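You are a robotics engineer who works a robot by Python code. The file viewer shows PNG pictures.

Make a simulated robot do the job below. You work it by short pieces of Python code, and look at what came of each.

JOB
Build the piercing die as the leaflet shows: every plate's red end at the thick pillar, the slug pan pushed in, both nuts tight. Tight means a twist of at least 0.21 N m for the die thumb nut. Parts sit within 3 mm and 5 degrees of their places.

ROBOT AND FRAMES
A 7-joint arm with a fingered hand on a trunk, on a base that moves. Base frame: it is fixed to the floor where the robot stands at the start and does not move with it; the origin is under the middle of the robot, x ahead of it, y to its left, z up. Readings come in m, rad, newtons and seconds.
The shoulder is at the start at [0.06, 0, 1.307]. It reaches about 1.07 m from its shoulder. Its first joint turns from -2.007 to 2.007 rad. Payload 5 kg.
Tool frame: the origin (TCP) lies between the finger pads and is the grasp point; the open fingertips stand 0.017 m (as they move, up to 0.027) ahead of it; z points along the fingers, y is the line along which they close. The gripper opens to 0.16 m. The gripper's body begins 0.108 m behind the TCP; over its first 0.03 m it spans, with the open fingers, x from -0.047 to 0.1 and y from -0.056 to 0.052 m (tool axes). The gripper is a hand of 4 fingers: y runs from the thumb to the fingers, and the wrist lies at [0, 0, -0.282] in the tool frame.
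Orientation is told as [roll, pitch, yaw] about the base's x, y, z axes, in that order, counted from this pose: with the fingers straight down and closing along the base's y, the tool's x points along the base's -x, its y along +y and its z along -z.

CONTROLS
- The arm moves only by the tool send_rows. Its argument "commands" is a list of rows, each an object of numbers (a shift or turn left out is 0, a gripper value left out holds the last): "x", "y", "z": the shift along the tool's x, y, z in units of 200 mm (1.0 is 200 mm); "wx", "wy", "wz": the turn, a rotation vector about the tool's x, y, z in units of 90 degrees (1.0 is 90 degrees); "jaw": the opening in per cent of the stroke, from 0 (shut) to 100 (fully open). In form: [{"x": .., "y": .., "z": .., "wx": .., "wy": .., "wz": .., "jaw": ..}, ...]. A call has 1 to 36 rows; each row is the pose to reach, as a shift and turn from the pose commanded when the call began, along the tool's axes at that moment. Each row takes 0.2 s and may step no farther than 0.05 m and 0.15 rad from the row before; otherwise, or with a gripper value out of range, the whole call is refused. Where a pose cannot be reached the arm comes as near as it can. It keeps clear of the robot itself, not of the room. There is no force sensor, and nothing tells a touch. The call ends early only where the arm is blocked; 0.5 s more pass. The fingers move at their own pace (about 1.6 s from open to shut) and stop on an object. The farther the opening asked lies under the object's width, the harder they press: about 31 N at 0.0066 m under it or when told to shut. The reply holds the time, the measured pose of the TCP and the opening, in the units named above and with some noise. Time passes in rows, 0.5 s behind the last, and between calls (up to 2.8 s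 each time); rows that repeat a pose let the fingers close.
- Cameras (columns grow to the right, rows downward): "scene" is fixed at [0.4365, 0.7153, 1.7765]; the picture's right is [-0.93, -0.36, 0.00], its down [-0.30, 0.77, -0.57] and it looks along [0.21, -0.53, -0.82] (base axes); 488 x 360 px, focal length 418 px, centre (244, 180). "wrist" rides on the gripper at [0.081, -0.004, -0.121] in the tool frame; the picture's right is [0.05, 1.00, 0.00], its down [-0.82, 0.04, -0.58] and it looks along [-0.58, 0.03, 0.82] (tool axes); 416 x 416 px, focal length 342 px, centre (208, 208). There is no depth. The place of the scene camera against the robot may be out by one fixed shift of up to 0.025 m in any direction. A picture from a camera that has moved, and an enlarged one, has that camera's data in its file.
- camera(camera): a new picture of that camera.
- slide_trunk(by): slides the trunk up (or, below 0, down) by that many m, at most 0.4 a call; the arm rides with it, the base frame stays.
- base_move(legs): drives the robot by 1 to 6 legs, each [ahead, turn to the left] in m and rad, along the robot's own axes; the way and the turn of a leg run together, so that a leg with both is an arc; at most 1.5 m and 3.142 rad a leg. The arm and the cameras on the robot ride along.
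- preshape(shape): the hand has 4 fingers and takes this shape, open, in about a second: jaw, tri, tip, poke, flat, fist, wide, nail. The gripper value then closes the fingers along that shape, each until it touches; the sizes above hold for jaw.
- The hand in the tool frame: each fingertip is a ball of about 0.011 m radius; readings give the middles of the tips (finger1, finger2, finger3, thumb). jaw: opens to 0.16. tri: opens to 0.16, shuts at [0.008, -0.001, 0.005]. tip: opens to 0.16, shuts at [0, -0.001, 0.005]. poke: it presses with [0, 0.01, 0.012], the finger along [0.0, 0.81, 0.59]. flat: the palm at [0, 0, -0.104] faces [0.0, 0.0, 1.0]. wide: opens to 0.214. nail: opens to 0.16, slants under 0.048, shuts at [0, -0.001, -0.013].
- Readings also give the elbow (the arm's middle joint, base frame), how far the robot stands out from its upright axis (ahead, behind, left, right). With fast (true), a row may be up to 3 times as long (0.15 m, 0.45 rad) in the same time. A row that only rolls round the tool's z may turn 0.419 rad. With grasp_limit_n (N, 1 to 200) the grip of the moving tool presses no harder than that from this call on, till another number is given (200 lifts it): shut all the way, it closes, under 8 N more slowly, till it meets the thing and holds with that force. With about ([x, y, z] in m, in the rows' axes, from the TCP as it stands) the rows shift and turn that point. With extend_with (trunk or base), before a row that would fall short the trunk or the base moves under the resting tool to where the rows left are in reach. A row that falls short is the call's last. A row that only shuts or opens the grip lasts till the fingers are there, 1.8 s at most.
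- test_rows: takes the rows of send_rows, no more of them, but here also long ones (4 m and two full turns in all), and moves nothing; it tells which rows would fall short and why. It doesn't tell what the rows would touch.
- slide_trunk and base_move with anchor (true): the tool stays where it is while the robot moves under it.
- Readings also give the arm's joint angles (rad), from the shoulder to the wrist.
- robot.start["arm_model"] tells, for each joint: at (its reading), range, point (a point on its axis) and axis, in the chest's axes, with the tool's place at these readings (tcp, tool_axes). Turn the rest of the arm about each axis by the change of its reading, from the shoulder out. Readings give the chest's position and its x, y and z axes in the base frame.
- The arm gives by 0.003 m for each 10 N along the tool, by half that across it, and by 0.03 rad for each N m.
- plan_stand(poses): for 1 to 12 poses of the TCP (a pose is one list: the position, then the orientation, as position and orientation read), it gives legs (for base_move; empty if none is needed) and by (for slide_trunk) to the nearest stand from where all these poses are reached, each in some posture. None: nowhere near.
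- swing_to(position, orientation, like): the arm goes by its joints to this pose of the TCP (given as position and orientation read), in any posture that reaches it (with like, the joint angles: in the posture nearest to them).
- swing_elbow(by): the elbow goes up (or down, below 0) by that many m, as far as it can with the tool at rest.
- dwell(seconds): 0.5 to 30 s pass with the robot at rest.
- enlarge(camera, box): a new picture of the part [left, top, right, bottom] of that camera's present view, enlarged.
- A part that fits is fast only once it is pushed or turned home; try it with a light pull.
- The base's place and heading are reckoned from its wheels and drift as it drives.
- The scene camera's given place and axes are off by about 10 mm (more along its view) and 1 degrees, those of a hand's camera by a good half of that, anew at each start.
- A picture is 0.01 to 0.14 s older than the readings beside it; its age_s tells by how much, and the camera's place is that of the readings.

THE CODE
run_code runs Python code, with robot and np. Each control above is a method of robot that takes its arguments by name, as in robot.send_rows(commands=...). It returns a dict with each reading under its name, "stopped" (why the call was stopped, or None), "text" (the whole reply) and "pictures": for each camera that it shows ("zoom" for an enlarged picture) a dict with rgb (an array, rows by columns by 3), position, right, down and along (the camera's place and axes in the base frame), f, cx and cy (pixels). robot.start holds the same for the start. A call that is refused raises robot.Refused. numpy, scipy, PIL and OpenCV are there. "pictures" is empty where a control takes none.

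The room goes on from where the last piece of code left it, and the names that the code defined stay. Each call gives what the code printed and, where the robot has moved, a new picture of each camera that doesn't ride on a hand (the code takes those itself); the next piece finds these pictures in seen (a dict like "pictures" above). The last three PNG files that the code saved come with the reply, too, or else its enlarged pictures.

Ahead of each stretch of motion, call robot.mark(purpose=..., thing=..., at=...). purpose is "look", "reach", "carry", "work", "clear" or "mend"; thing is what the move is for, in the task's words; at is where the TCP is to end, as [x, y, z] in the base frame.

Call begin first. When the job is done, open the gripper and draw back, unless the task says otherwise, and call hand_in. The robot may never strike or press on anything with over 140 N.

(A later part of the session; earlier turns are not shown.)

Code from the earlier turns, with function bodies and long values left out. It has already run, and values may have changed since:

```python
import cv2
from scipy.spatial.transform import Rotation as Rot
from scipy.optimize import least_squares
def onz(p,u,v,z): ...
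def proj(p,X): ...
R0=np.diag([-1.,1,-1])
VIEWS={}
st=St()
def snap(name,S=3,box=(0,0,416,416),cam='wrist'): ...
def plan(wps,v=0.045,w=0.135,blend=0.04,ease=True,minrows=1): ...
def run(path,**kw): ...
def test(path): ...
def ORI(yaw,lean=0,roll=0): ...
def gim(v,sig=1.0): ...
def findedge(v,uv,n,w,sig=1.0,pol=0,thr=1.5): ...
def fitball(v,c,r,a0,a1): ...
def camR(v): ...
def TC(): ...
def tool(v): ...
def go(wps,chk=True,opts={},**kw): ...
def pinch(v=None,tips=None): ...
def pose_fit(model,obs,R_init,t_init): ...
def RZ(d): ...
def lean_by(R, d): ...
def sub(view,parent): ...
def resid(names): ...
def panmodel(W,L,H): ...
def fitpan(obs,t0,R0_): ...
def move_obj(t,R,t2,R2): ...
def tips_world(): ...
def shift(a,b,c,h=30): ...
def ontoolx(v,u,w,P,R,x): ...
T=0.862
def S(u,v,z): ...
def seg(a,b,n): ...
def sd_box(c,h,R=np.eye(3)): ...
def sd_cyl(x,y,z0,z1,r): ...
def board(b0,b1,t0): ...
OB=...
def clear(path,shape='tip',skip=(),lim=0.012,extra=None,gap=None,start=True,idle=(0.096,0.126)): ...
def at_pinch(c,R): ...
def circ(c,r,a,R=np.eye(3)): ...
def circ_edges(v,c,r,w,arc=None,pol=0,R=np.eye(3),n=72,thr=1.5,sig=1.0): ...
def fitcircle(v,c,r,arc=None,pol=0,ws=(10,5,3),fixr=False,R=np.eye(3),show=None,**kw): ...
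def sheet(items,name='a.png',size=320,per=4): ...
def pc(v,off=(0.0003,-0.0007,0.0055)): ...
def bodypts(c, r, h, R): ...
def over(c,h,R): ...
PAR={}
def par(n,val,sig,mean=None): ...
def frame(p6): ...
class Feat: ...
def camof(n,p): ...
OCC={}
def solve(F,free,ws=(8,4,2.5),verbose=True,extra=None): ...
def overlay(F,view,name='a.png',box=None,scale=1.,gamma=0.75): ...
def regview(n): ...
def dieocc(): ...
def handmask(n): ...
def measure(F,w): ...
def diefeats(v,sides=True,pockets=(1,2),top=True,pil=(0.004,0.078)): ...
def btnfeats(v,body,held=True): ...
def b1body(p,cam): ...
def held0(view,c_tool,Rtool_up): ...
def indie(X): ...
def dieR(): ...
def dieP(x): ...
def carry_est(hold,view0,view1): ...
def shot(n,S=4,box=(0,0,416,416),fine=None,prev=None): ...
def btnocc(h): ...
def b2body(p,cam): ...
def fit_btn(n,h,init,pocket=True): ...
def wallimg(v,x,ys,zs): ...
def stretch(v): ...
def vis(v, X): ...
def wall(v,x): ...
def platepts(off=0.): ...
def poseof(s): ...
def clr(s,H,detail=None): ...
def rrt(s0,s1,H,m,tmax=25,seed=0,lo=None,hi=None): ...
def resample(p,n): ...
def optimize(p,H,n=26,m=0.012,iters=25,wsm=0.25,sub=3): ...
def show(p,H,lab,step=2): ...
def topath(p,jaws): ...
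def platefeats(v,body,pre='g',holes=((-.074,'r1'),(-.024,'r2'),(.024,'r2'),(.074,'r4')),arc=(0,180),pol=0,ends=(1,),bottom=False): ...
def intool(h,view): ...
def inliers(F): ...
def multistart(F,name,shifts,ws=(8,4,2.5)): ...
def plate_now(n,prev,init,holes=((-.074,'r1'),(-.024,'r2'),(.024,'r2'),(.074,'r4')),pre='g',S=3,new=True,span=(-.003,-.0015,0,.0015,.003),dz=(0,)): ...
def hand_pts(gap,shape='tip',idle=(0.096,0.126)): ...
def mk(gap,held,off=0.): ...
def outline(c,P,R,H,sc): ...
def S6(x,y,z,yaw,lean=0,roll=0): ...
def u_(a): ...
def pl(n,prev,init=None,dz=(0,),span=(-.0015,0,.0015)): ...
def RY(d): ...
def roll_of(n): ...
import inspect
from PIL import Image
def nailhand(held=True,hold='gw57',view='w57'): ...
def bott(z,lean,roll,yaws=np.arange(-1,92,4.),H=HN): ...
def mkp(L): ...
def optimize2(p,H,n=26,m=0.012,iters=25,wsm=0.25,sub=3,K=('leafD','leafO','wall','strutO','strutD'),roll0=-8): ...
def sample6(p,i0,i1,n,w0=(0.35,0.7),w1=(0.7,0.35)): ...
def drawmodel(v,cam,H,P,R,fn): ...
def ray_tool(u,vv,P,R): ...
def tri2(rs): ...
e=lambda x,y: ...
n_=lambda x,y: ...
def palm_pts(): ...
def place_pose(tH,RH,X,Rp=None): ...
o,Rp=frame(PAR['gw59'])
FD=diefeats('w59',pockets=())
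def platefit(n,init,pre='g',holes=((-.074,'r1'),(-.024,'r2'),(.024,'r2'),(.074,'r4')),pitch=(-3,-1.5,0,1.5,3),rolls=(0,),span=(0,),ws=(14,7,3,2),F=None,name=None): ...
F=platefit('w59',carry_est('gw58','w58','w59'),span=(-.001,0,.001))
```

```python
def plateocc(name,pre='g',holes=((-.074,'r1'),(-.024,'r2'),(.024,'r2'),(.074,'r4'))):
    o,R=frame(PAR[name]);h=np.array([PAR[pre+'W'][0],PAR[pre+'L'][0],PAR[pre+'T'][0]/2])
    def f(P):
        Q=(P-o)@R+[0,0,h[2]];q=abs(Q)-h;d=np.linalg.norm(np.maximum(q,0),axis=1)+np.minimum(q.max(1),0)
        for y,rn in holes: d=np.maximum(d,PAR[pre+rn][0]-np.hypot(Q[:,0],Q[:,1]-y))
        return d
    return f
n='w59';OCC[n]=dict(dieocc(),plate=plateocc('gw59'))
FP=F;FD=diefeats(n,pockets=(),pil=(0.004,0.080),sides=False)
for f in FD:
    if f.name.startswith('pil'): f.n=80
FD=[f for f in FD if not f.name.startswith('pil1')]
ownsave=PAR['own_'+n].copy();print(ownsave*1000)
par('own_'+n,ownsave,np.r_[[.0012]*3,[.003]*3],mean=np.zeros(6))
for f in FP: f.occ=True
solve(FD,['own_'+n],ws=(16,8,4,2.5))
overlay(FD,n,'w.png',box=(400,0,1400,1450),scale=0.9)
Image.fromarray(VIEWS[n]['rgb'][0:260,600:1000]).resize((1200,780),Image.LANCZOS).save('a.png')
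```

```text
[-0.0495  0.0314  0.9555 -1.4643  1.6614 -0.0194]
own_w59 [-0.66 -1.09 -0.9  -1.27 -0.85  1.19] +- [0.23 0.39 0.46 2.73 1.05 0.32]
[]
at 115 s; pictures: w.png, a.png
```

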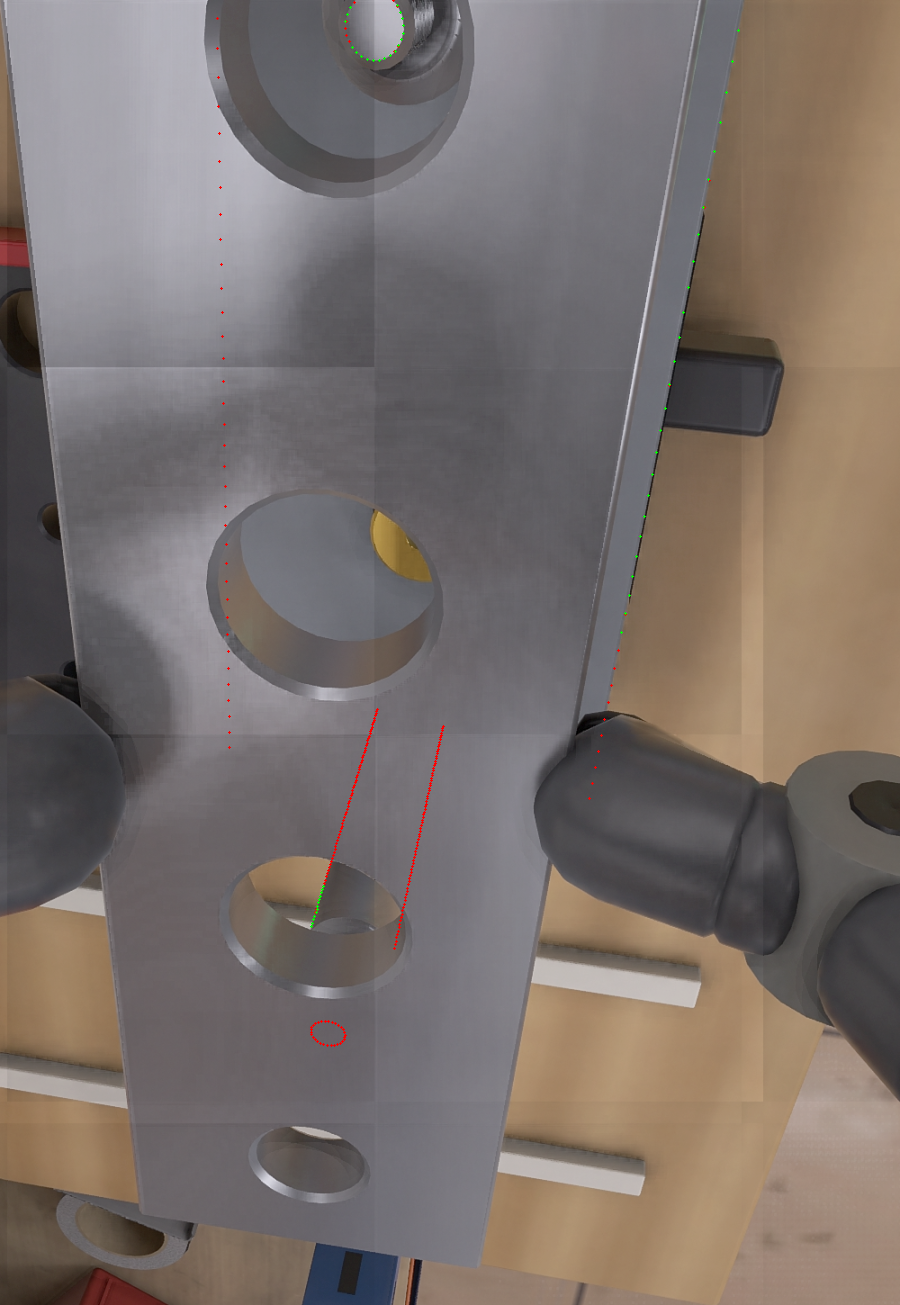

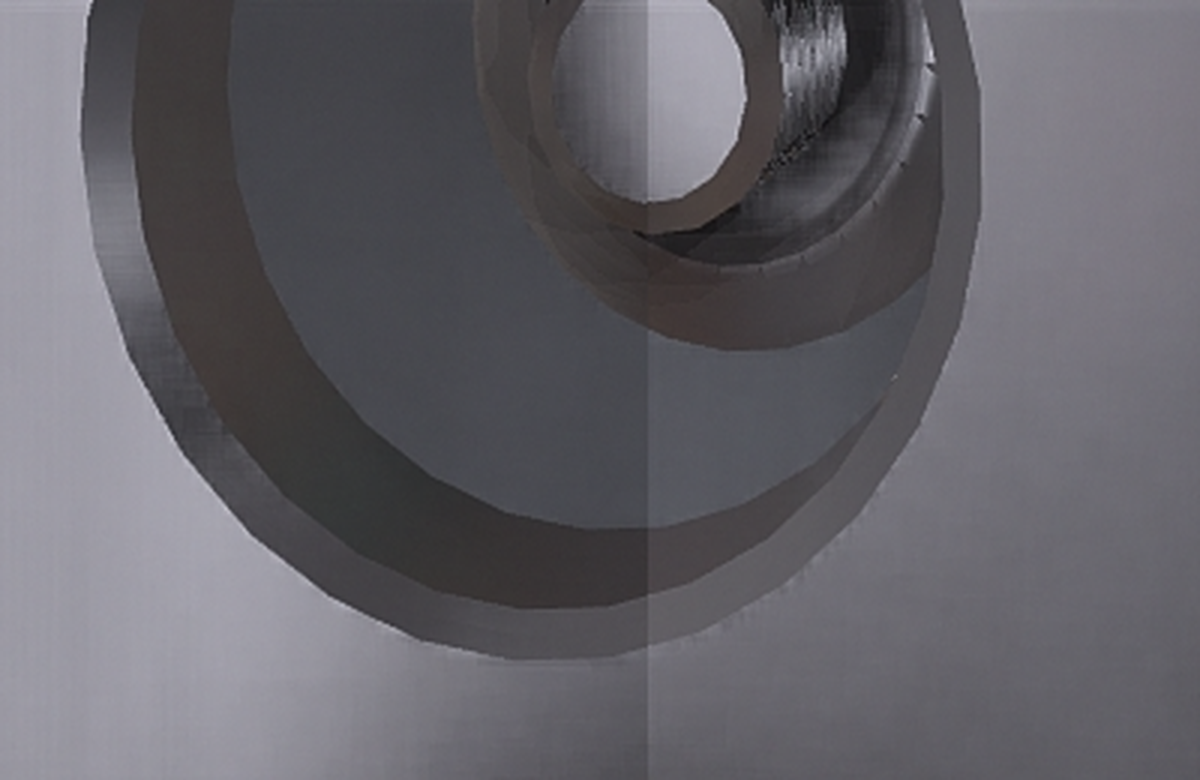

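```python
def reown(n,name,old):
    # keep the held part fixed to the camera after the camera's own offset changed
    p=dict(PAR);p['own_'+n]=old;a,b=camof(n,p),camof(n,PAR);A=camR(b)@camR(a).T;o,R=frame(PAR[name])
    PAR[name]=np.r_[b['position']+A@(o-a['position']),Rot.from_matrix(A@R).as_rotvec()]
def rep(name):
    o,Rp=frame(PAR[name]);e=Rot.from_matrix(frame(PAR['die'])[1].T@Rp).as_euler('xyz',degrees=True)
    print(name,'in die',(indie(o)*1000).round(2),e.round(2));return indie(o),e
def corr(name,X,Rp=None):
    """commanded tool pose that takes the held part from its measured pose to die-frame point X"""
    o,R=frame(PAR[name]);Rg=frame(PAR['die'])[1]@(np.eye(3) if Rp is None else Rp);A=Rg@R.T
    return dieP(X)+A@(st.P-o),A@st.R
reown('w59','gw59',ownsave);rep('gw59')
P1,R1=corr('gw59',[0,0,0.1028+0.012+0.005]);P2,R2=corr('gw59',[0,0,0.085+0.012+0.003])
print(P1,P2,Rot.from_matrix(R2@R0.T).as_euler('xyz',degrees=True))
robot.mark(purpose='carry',thing='grey plate',at=P2.tolist())
go([(P1,R1,0),(P2,R2,0)],v=0.009,blend=0.004)
print(st.r['fingertips'])
v=shot('w60',S=4,prev='w59',box=(90,0,330,370))
F=platefit('w60',carry_est('gw59','w59','w60'),pitch=(-1,0,1),span=(-.0007,0,.0007))
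Image.fromarray(v['rgb']).save('w.png')
```

```text
gw59 in die [ -2.35  -0.74 132.07] [-1.79 -0.78  0.11]
[0.6447 0.3132 1.032 ] [0.6447 0.3132 1.0122] [-8.6832 -1.499  86.803 ]
t 116.5 stop None pos [0.6451, 0.3128, 1.0124] err mm [ 0.4 -0.4  0.2] rot err [-0.003  0.004  0.001] gap 0.052 q [0.12, 0.904, 1.049, 2.084, -1.567, 1.018, -1.625] chest [0.2007, 0.0005, 1.3077]
[[0.0302, 0.0947, 0.004], [0.0005, 0.0342, -0.0078], [-0.0302, 0.0981, 0.0038], [-0.0006, -0.0351, -0.0101]]
202 in tool [-0.47 -2.22 -4.24] [ -1.59   8.65 -89.77] | in die [ 2.38 -1.39 99.45] [-0.37  0.16  0.15]
at 117 s; pictures: scene, w.png
```

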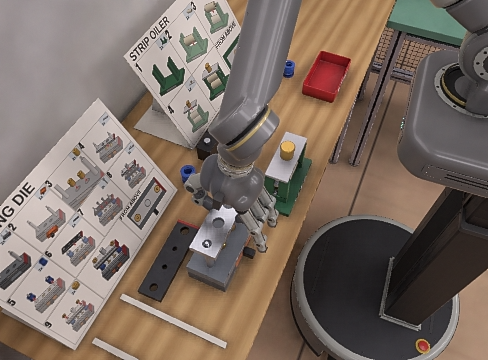

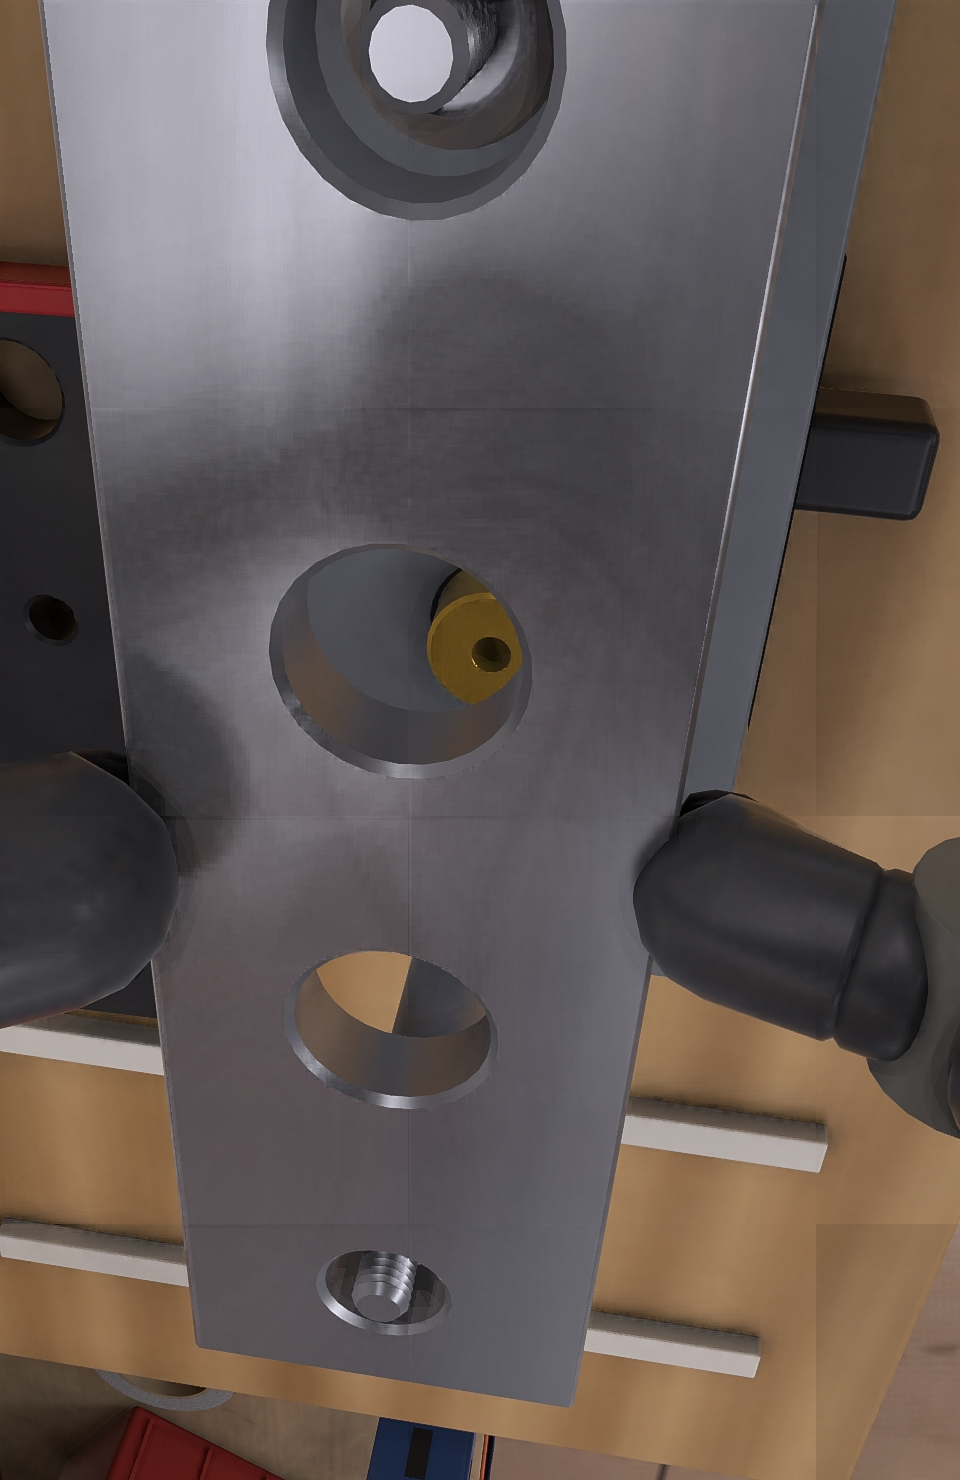

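```python
def diefit(n,name,pre='g',holes=((-.074,'r1'),(-.024,'r2'),(.024,'r2'),(.074,'r4')),ws=(20,10,5,2.5),extraF=(),keep=None,starts=((0,0),(.0012,0),(-.0012,0),(0,.0012),(0,-.0012))):
    OCC[n]=dict(dieocc(),plate=plateocc(name,pre,holes))
    FD=diefeats(n,pockets=(),pil=(0.02,0.080),sides=False)
    for f in FD:
        if f.name.startswith('pil'): f.n=80
        if f.name.startswith('stud'): f.occ=False;f.wt=2
    FD=[f for f in FD if not f.name.startswith('pil1') and(keep is None or f.name in keep)]+list(extraF)
    old=PAR['own_'+n].copy();best=(-1,None)
    for s in starts:
        par('own_'+n,old+np.r_[s,0,0,0,0],np.r_[[.0012]*3,[.003]*3],mean=np.zeros(6));solve(FD,['own_'+n],ws=ws,verbose=False);k=inliers(FD)
        if k>best[0]: best=(k,PAR['own_'+n].copy())
    PAR['own_'+n]=best[1];solve(FD,['own_'+n],ws=(2.5,));reown(n,name,old);rep(name);return FD
FD=diefit('w60','gw60')
overlay(FD+F,'w60','w.png',scale=0.9)
```

```text
own_w60 [-3.02 -0.19  0.63  0.24 -3.18  3.46] +- [0.05 0.08 0.17 0.94 0.28 0.17]
[('w60', 'stud1', 11, 1.0)]
gw60 in die [  0.02  -0.39 101.16] [-0.28  0.03  0.28]
at 117 s; pictures: w.png
```

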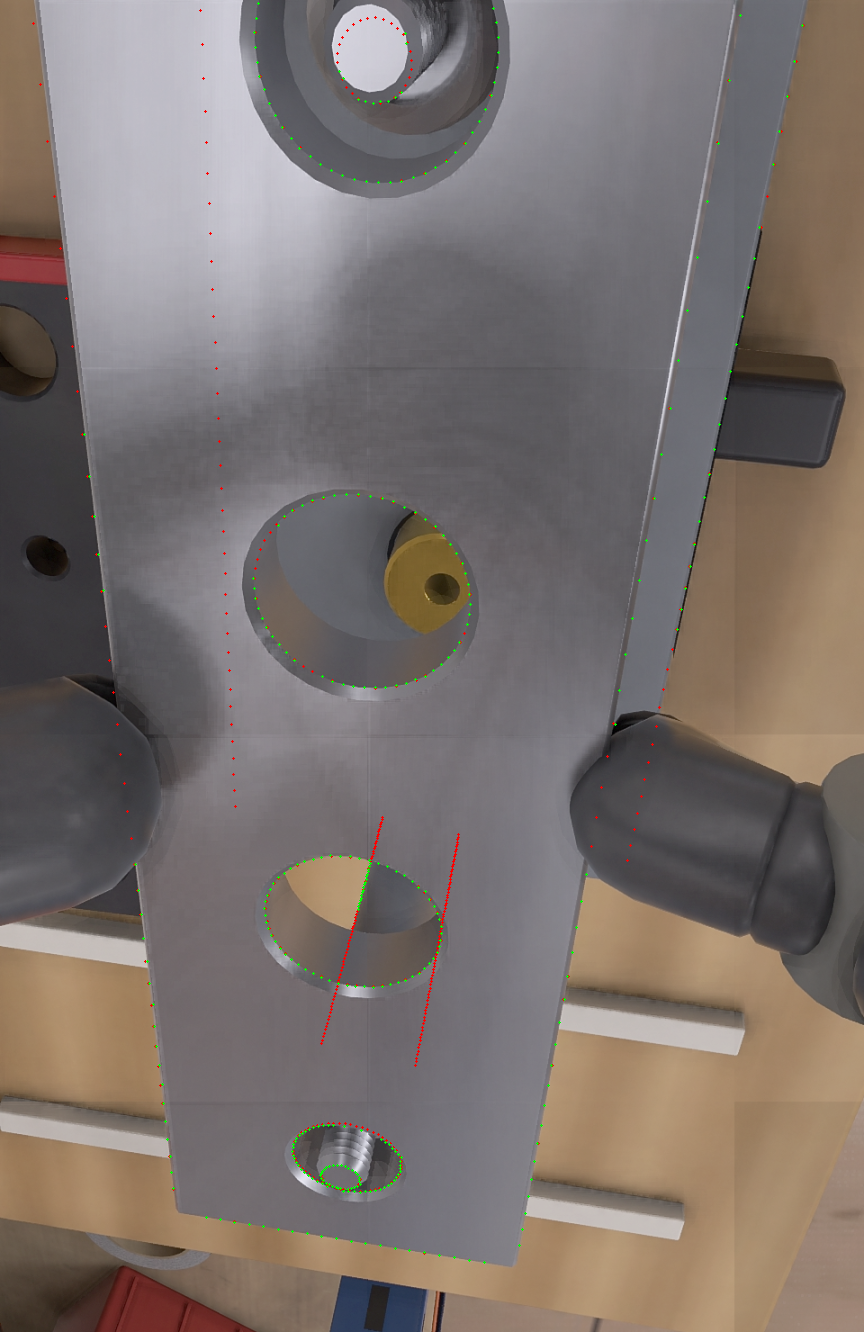

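```python
im=VIEWS['w60']['rgb'].astype(float).mean(2)
sub=im[0:130,340:480];m=(sub>150).astype(np.uint8);nl,lb,stt,cen=cv2.connectedComponentsWithStats(m);k=1+stt[1:,4].argmax();c1=cen[k]+[340.5,0.5];print(c1,stt[k])
def pointfit(n,name,obs,FD=(),ws=(4,2.5)):
    old=PAR['own_'+n].copy();par('own_'+n,old,np.r_[[.002]*3,[.003]*3],mean=np.zeros(6))
    ex=lambda p:np.concatenate([(proj(camof(n,p),dieP(X))-uv)/sg for X,uv,sg in obs])
    s=least_squares(lambda x:np.r_[ex(dict(PAR,**{'own_'+n:x})),(x-old)/np.r_[[.001]*3,[.001]*3]],old,x_scale=.001);PAR['own_'+n]=s.x
    if len(FD): solve(FD,['own_'+n],ws=ws,extra=ex)
    print(ex(PAR).round(1));reown(n,name,old);rep(name)
pointfit('w60','gw60',[([0,-.074,.1028],c1,0.7),([0,.074,.1028],np.array([378.5,1308.5]),1.)],FD,ws=(6,4,2.5))
overlay(FD+F,'w60','w.png',scale=0.9)
Image.fromarray(VIEWS['w60']['rgb'][1220:1360,290:480]).resize((950,700),Image.LANCZOS).save('a.png')
```

```text
[410.9853  53.5701] [  29    5   84   97 6351]
own_w60 [-3.3   0.67 -0.18  1.35 -3.48  0.81] +- [0.04 0.06 0.12 0.7  0.23 0.13]
[]
[-0.1  0.2  0.3  0. ]
gw60 in die [ -0.05   0.53 100.46] [-0.22  0.02  0.13]
at 117 s; pictures: w.png, a.png
```

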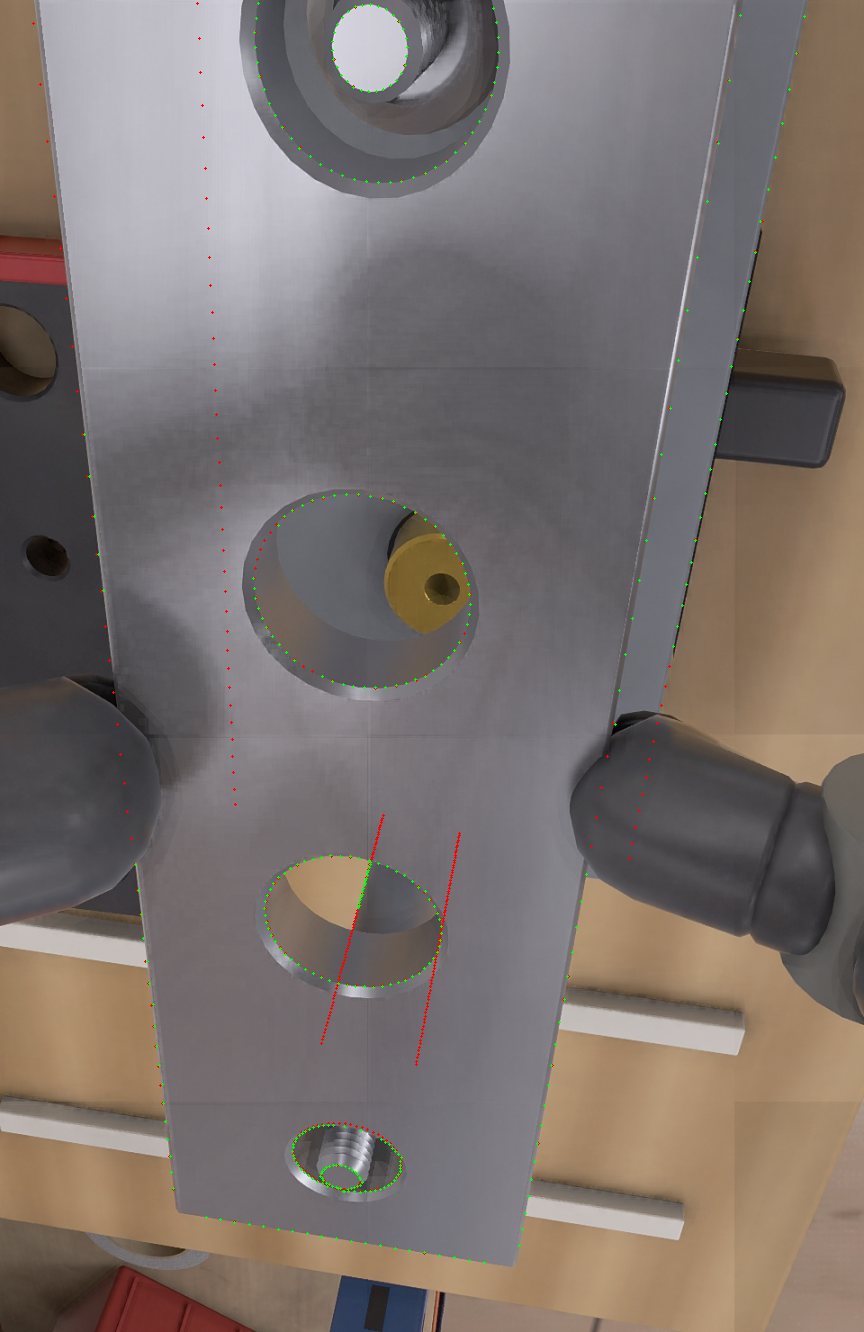

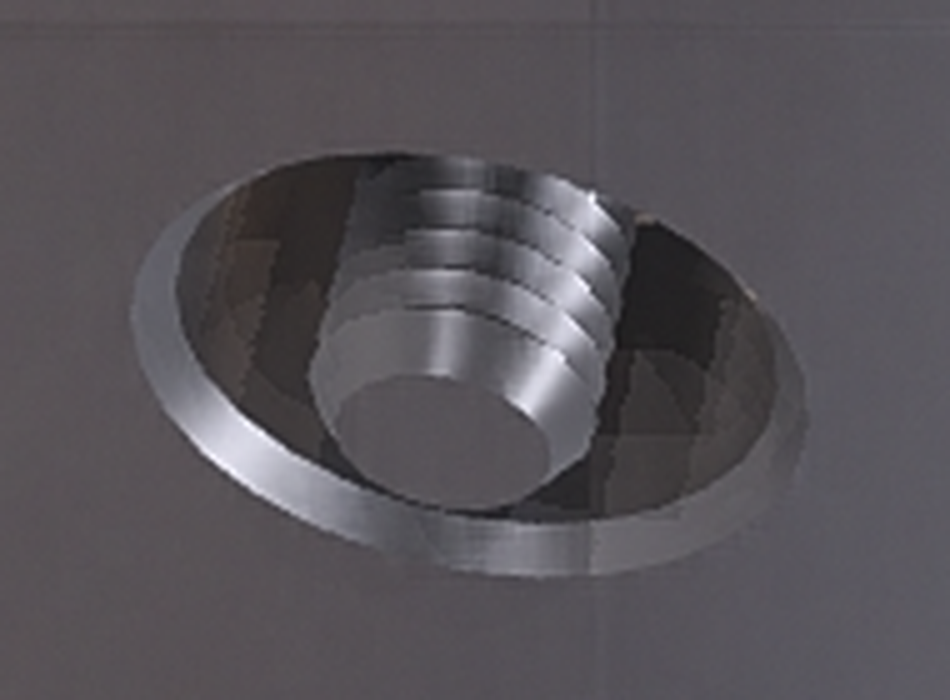

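```python
P1,R1=corr('gw60',[0,0,0.097]);P2,R2=corr('gw60',[0,0,0.030])
zs=[0.0975,0.094,0.090,0.085,0.078,0.069,0.058,0.047,0.038,0.032,0.030]
pa=[(corr('gw60',[0,0,z])[0],R1,0.) for z in zs];test(pa)
robot.mark(purpose='carry',thing='grey plate',at=P2.tolist())
run(pa)
print(st.r['fingertips'])
v=shot('w61',S=4,prev='w60',box=(60,0,380,370))
F=platefit('w61',carry_est('gw60','w60','w61'),pitch=(-1,0,1),span=(-.0007,0,.0007))
Image.fromarray(v['rgb']).resize((960,1110),Image.LANCZOS).save('w.png')
```

```text
every row is in reach
fingertips at the last pose, as now bent (base frame): [[0.549, 0.288, 0.923], [0.609, 0.314, 0.945], [0.55, 0.348, 0.924], [0.677, 0.309, 0.958]]
t 119.0 stop None pos [0.6437, 0.3123, 0.9414] err mm [-1.1 -0.4 -0.4] rot err [ 0. -0.  0.] gap 0.052 q [0.044, 1.026, 0.922, 2.068, -1.74, 0.939, -1.464] chest [0.2004, 0.0005, 1.3091]
[[0.0302, 0.0947, 0.004], [0.0005, 0.0342, -0.0078], [-0.0302, 0.0981, 0.0038], [-0.0006, -0.0351, -0.0101]]
167 in tool [-0.52 -2.18 -3.66] [ -1.09   9.23 -89.78] | in die [-1.71 -0.37 29.87] [0.69 0.28 0.07]
at 119 s; pictures: scene, w.png
```

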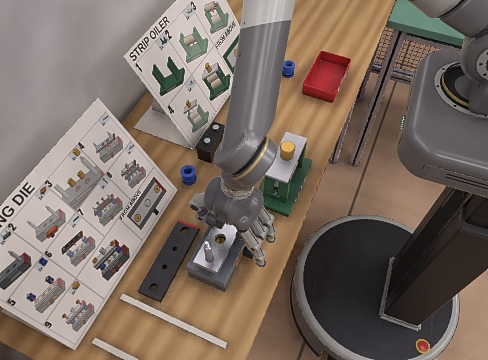

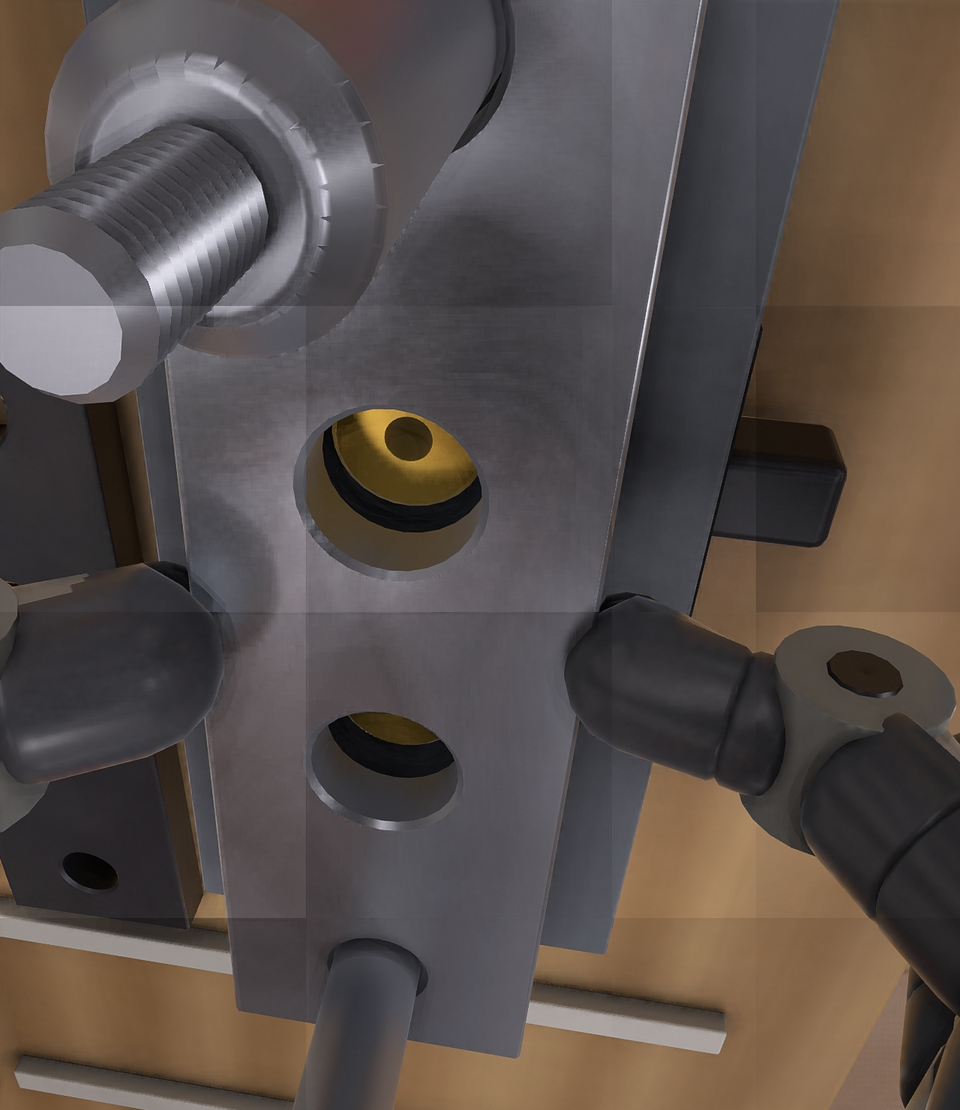

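```python
P0=st.P.copy()
pa=[(P0+[0.0004,0,-d],st.R,0.) for d in(0.003,0.007,0.011,0.0145,0.017,0.018)]
robot.mark(purpose='carry',thing='grey plate',at=pa[-1][0].tolist())
run(pa)
print(st.r['fingertips'])
v=shot('w62',S=4,prev='w61',box=(60,0,380,370))
F=platefit('w62',carry_est('gw61','w61','w62'),pitch=(-1,0,1),span=(-.0007,0,.0007),holes=((-.024,'r2'),(.024,'r2'),(.074,'r4')))
Image.fromarray(v['rgb']).resize((960,1110),Image.LANCZOS).save('w.png')
```

```text
t 120.3 stop None pos [0.6451, 0.3122, 0.926] err mm [-0.1 -0.5  2.2] rot err [ 0. -0.  0.] gap 0.0521 q [0.024, 1.056, 0.89, 2.054, -1.773, 0.922, -1.435] chest [0.2002, 0.0004, 1.3091]
[[0.0302, 0.0947, 0.004], [0.0005, 0.0342, -0.0078], [-0.0302, 0.0981, 0.0038], [-0.0006, -0.0351, -0.0101]]
169 in tool [-0.4  -1.97 -3.59] [ -1.88   9.16 -89.71] | in die [-1.59  1.05 14.34] [0.01 0.21 0.08]
at 120 s; pictures: scene, w.png
```

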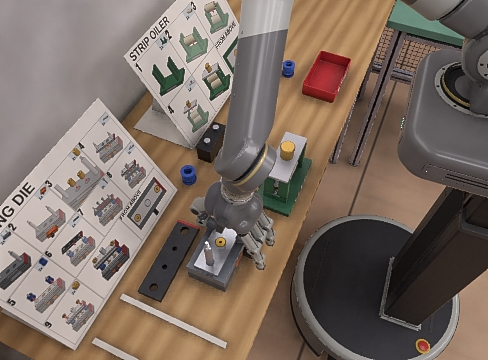

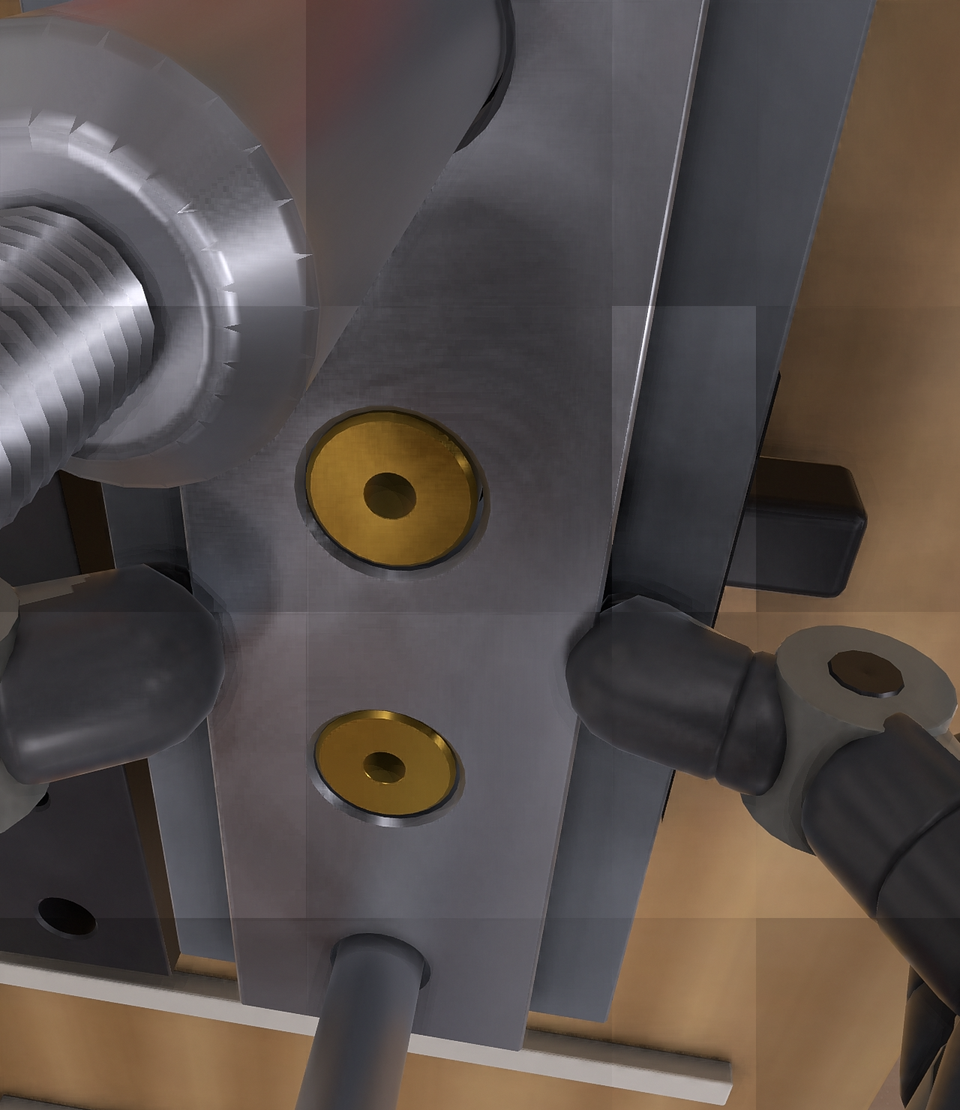

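```python
OB.pop('grey',None)
c=dieP([0,0,.006]);OB['grey']=sd_box(*( (c,[.028,.0945,.006],-3.03) )) if False else None
OB.pop('grey')
P0=st.P.copy();R0_=st.R.copy()
Pv=np.array([0.735,0.215,1.075]);Rv=ORI(87,0,0)
robot.mark(purpose='clear',thing='grey plate',at=Pv.tolist())
rel=[(P0+[0,0,0.001],R0_,37.)]
st_bak=(st.P.copy(),st.R.copy(),st.jaw)
st.P,st.jaw=rel[0][0],37.
pa=plan([(P0+[0,0,0.012],R0_,43),(P0+[0.002,0,0.06],ORI(87,-1,-6),48),(np.array([0.66,0.305,1.06]),ORI(87,0,-2),60),(Pv,Rv,70)],v=0.032,blend=0.04)
st.P,st.R,st.jaw=st_bak
pa=rel+pa
clear(pa[2:],'tip',skip=('die','table'),start=False,lim=0.02);test(pa);print(len(pa))
```

```text
clearance: {}
every row is in reach
fingertips at the last pose, as now bent (base frame): [[0.638, 0.189, 1.072], [0.701, 0.216, 1.084], [0.638, 0.249, 1.072], [0.769, 0.212, 1.086]]
11
at 120 s; pictures: scene
```

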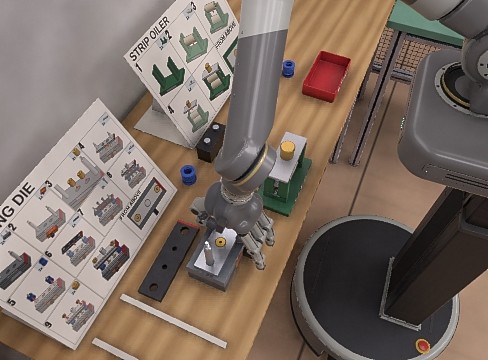

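```python
OB['grey']=sd_box(dieP([0,0,.006]),[.028,.0945,.006],frame(PAR['die'])[1])
Pv=np.array([0.785,0.175,1.04])
rel=[(P0.copy(),R0_,37.)]
st.jaw=37.
pa=plan([(P0+[0,0,0.012],R0_,43),(P0+[0.002,0,0.06],ORI(87,-1,-6),48),(np.array([0.665,0.300,1.065]),ORI(87,0,-1),60),(np.array([0.735,0.215,1.07]),Rv,80),(Pv,Rv,95)],v=0.034,blend=0.04)
st.P,st.R,st.jaw=st_bak
pa=rel+pa
clear(pa[2:],'tip',skip=('die','table','grey','btA','btB'),start=False,lim=0.025);test(pa);print(len(pa))
robot.mark(purpose='clear',thing='grey plate',at=Pv.tolist())
run(pa)
robot.mark(purpose='reach',thing='spring',at=[0.8068,0.1707,0.895])
r=robot.preshape(shape='tip');st.jaw=100.;st.r=r;print(r['position'],r['fingertips'])
v=shot('w63',S=3,prev=None)
Image.fromarray(v['rgb']).resize((1040,1040),Image.LANCZOS).save('w.png')
r=robot.enlarge(camera='scene',box=[150,170,290,300])
Image.fromarray(r['pictures']['zoom']['rgb']).resize((976,720),Image.LANCZOS).save('s.png')
```

```text
clearance: {'stud1': (0.0242, 'f3', 7.5)}
every row is in reach
fingertips at the last pose, as now bent (base frame): [[0.688, 0.149, 1.037], [0.751, 0.176, 1.049], [0.688, 0.209, 1.037], [0.819, 0.172, 1.051]]
13
t 124.0 stop None pos [0.784, 0.1737, 1.0405] err mm [-1.  -1.3  0.5] rot err [0.    0.001 0.003] gap 0.1492 q [0.431, 0.977, 1.056, 1.782, -1.335, 1.208, -2.395] chest [0.2003, -0.0009, 1.3056]
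[0.784, 0.1738, 1.0407] [[0.0303, 0.1254, -0.0145], [0.0001, 0.0908, 0.0064], [-0.0303, 0.1254, -0.0154], [-0.0003, -0.0936, 0.0041]]
at 125 s; pictures: scene, w.png, s.png
```

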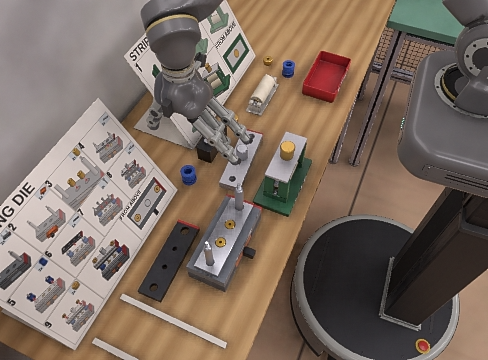

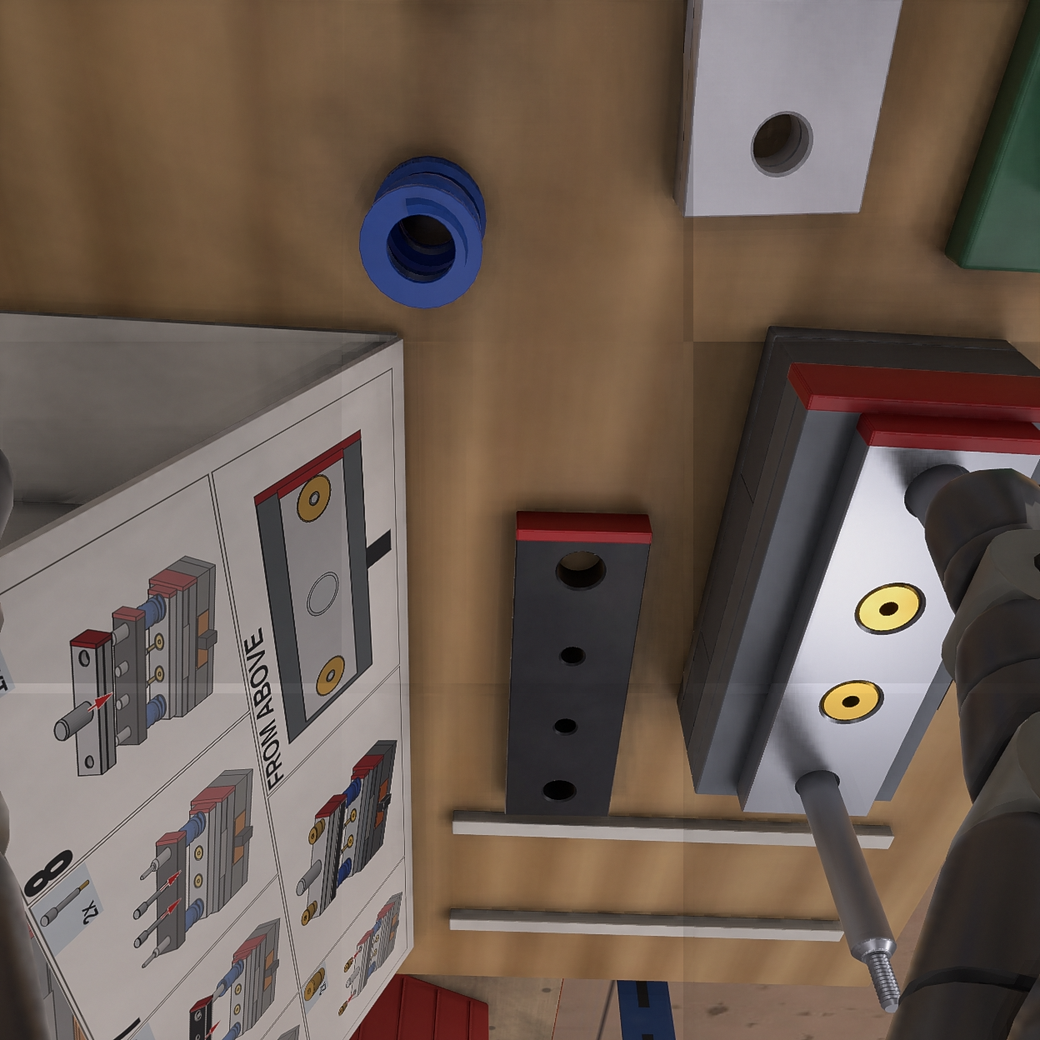

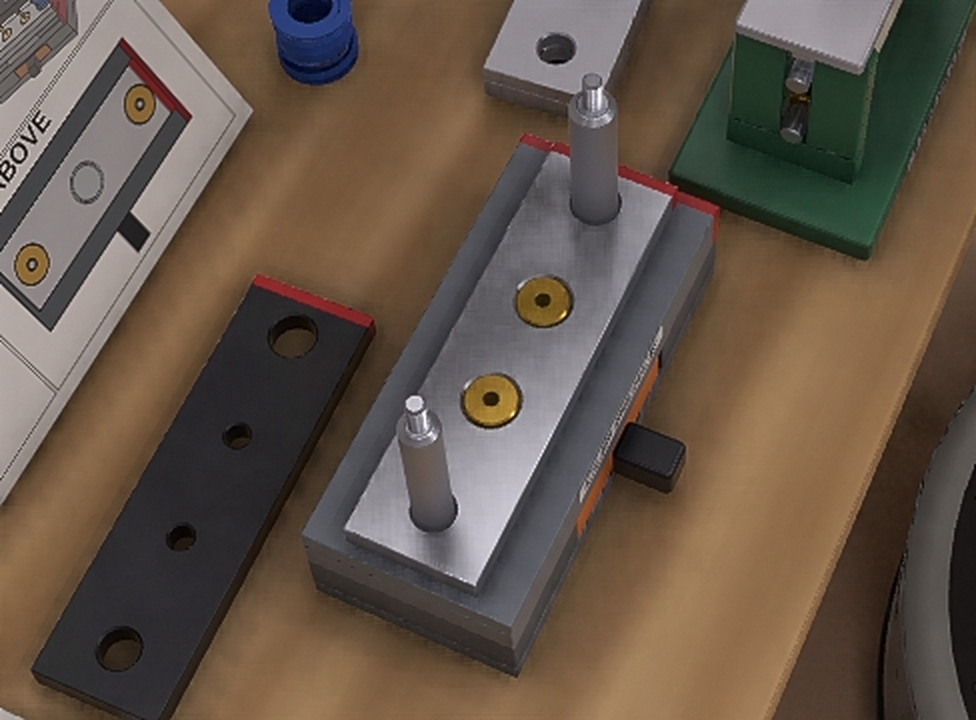

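```python
f=snap('w63b',S=6,box=(135,55,204,130));f['shot']='w63'
s=snap('s63',S=6,box=(170,155,210,195),cam='scene')
a=cv2.resize(f['rgb'],None,fx=2,fy=2,interpolation=cv2.INTER_CUBIC);b=cv2.resize(s['rgb'],(900,900),interpolation=cv2.INTER_CUBIC)
Image.fromarray((255*(np.concatenate([a,b],1)/255.)**0.7).astype(np.uint8)).save('a.png')
```

```text
at 125 s; pictures: a.png
```

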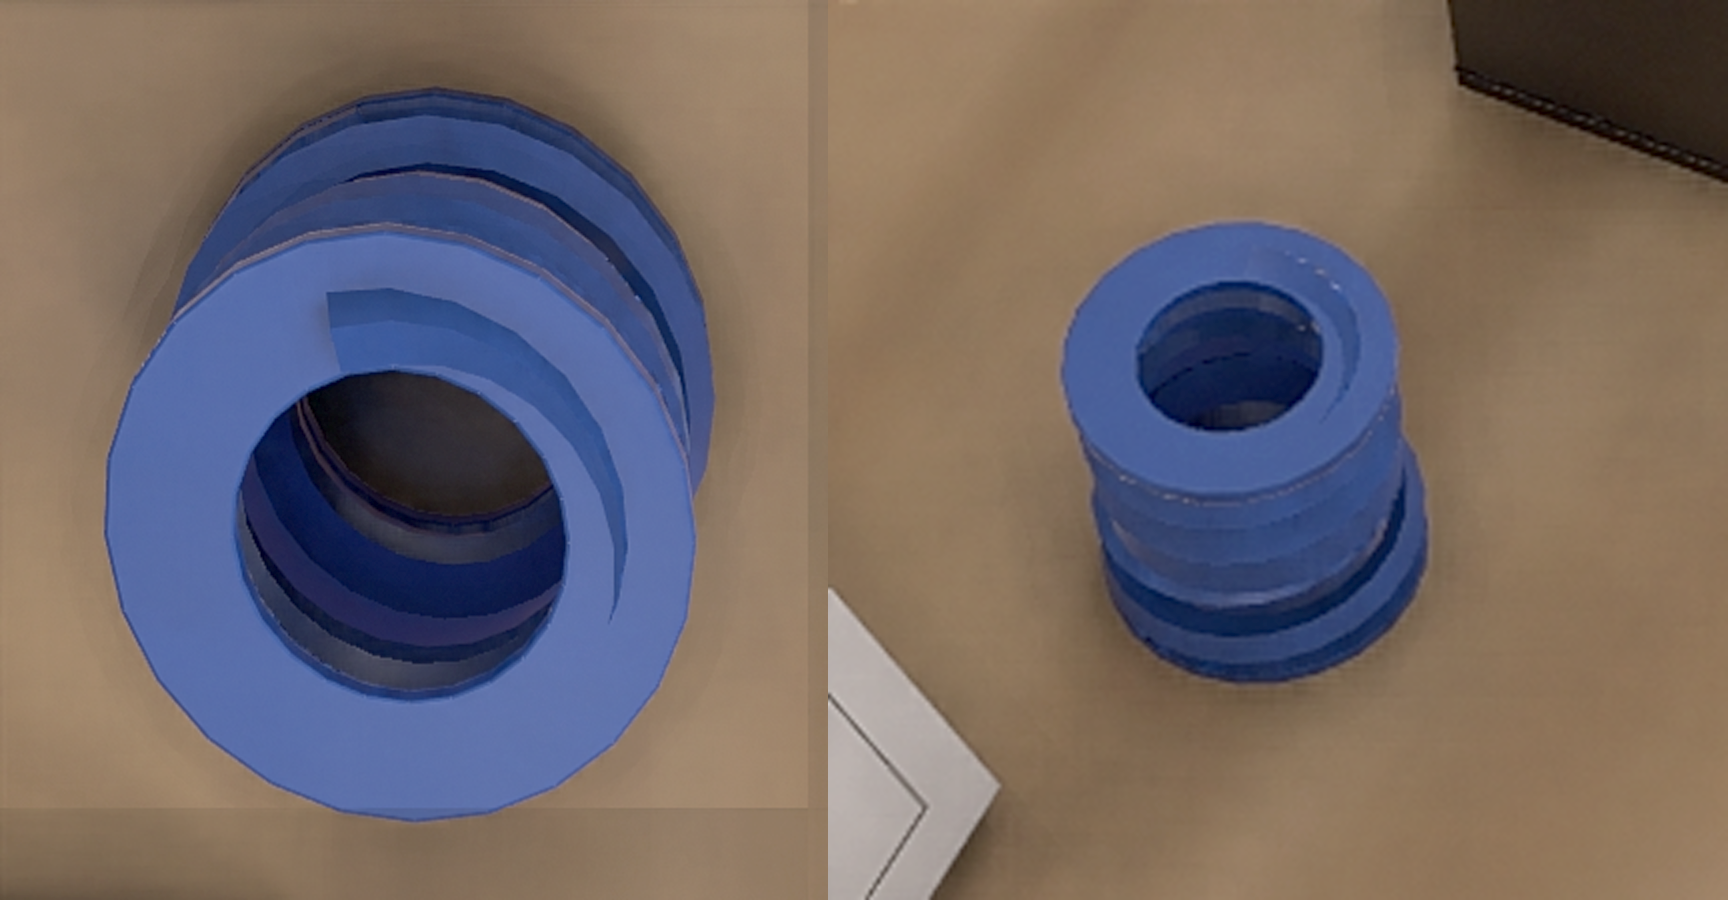

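```python
par('sRo',0.018,.002);par('sRi',0.0102,.002);par('sH',0.036,.003);par('sBxy',[0.8068,0.1707],.005)
def sprfeats(v,body,held=False):
    return [Feat(v,body,'c',lambda p:([0,0,p['sH'][0]],p['sRo'][0]),arc=[(0,55),(75,180)] if not held else [(0,50),(130,180)],name='spr top',n=80,occ=False),
            Feat(v,body,'c',lambda p:([0,0,p['sH'][0]],p['sRi'][0]),arc=(0,100),name='spr bore',n=60,occ=False),
            Feat(v,body,'c',lambda p:([0,0,0],p['sRo'][0]),arc=(0,60),name='spr foot',n=80,occ=False)]
onb=lambda nm,z=None:(lambda p,cam:(np.r_[p[nm],T if z is None else z],np.eye(3)))
FD=[f for f in diefeats('w63',pockets=(),pil=(0.016,0.078),sides=False) if f.name in('pil2','stud2','topx1')]
for s_ in(-1,1): FD.append(Feat('w63','die','c',lambda p,s_=s_:([0,s_*.024,.0125],p['bRh'][0]),name='btn hole',occ=False))
solve(FD,['own_w63'],ws=(10,5,2.5))
c=camof('w63b',PAR);print(onz(c,200,265,0.898))
PAR['sBxy']=onz(c,200,265,0.898)[:2]
FS=sprfeats('w63b',onb('sBxy'))
solve(FS,['sBxy','sRo','sRi','sH'],ws=(12,6,3,2))
overlay(FS,'w63b','a.png',scale=2);overlay(FD,'w63','w.png',scale=0.7)
```

```text
own_w63 [-0.38 -0.23 -0.05 -0.97 -0.74  2.34] +- [0.43 0.36 0.52 1.51 1.16 0.98]
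[('w63', 'stud2', 19, 0.9)]
[0.8063 0.1714 0.898 ]
sBxy [806.16 171.57] +- [0.02 0.05]
sRo [18.61] +- [0.03]
sRi [10.45] +- [0.02]
sH [37.42] +- [0.18]
[]
at 125 s; pictures: a.png, w.png
```

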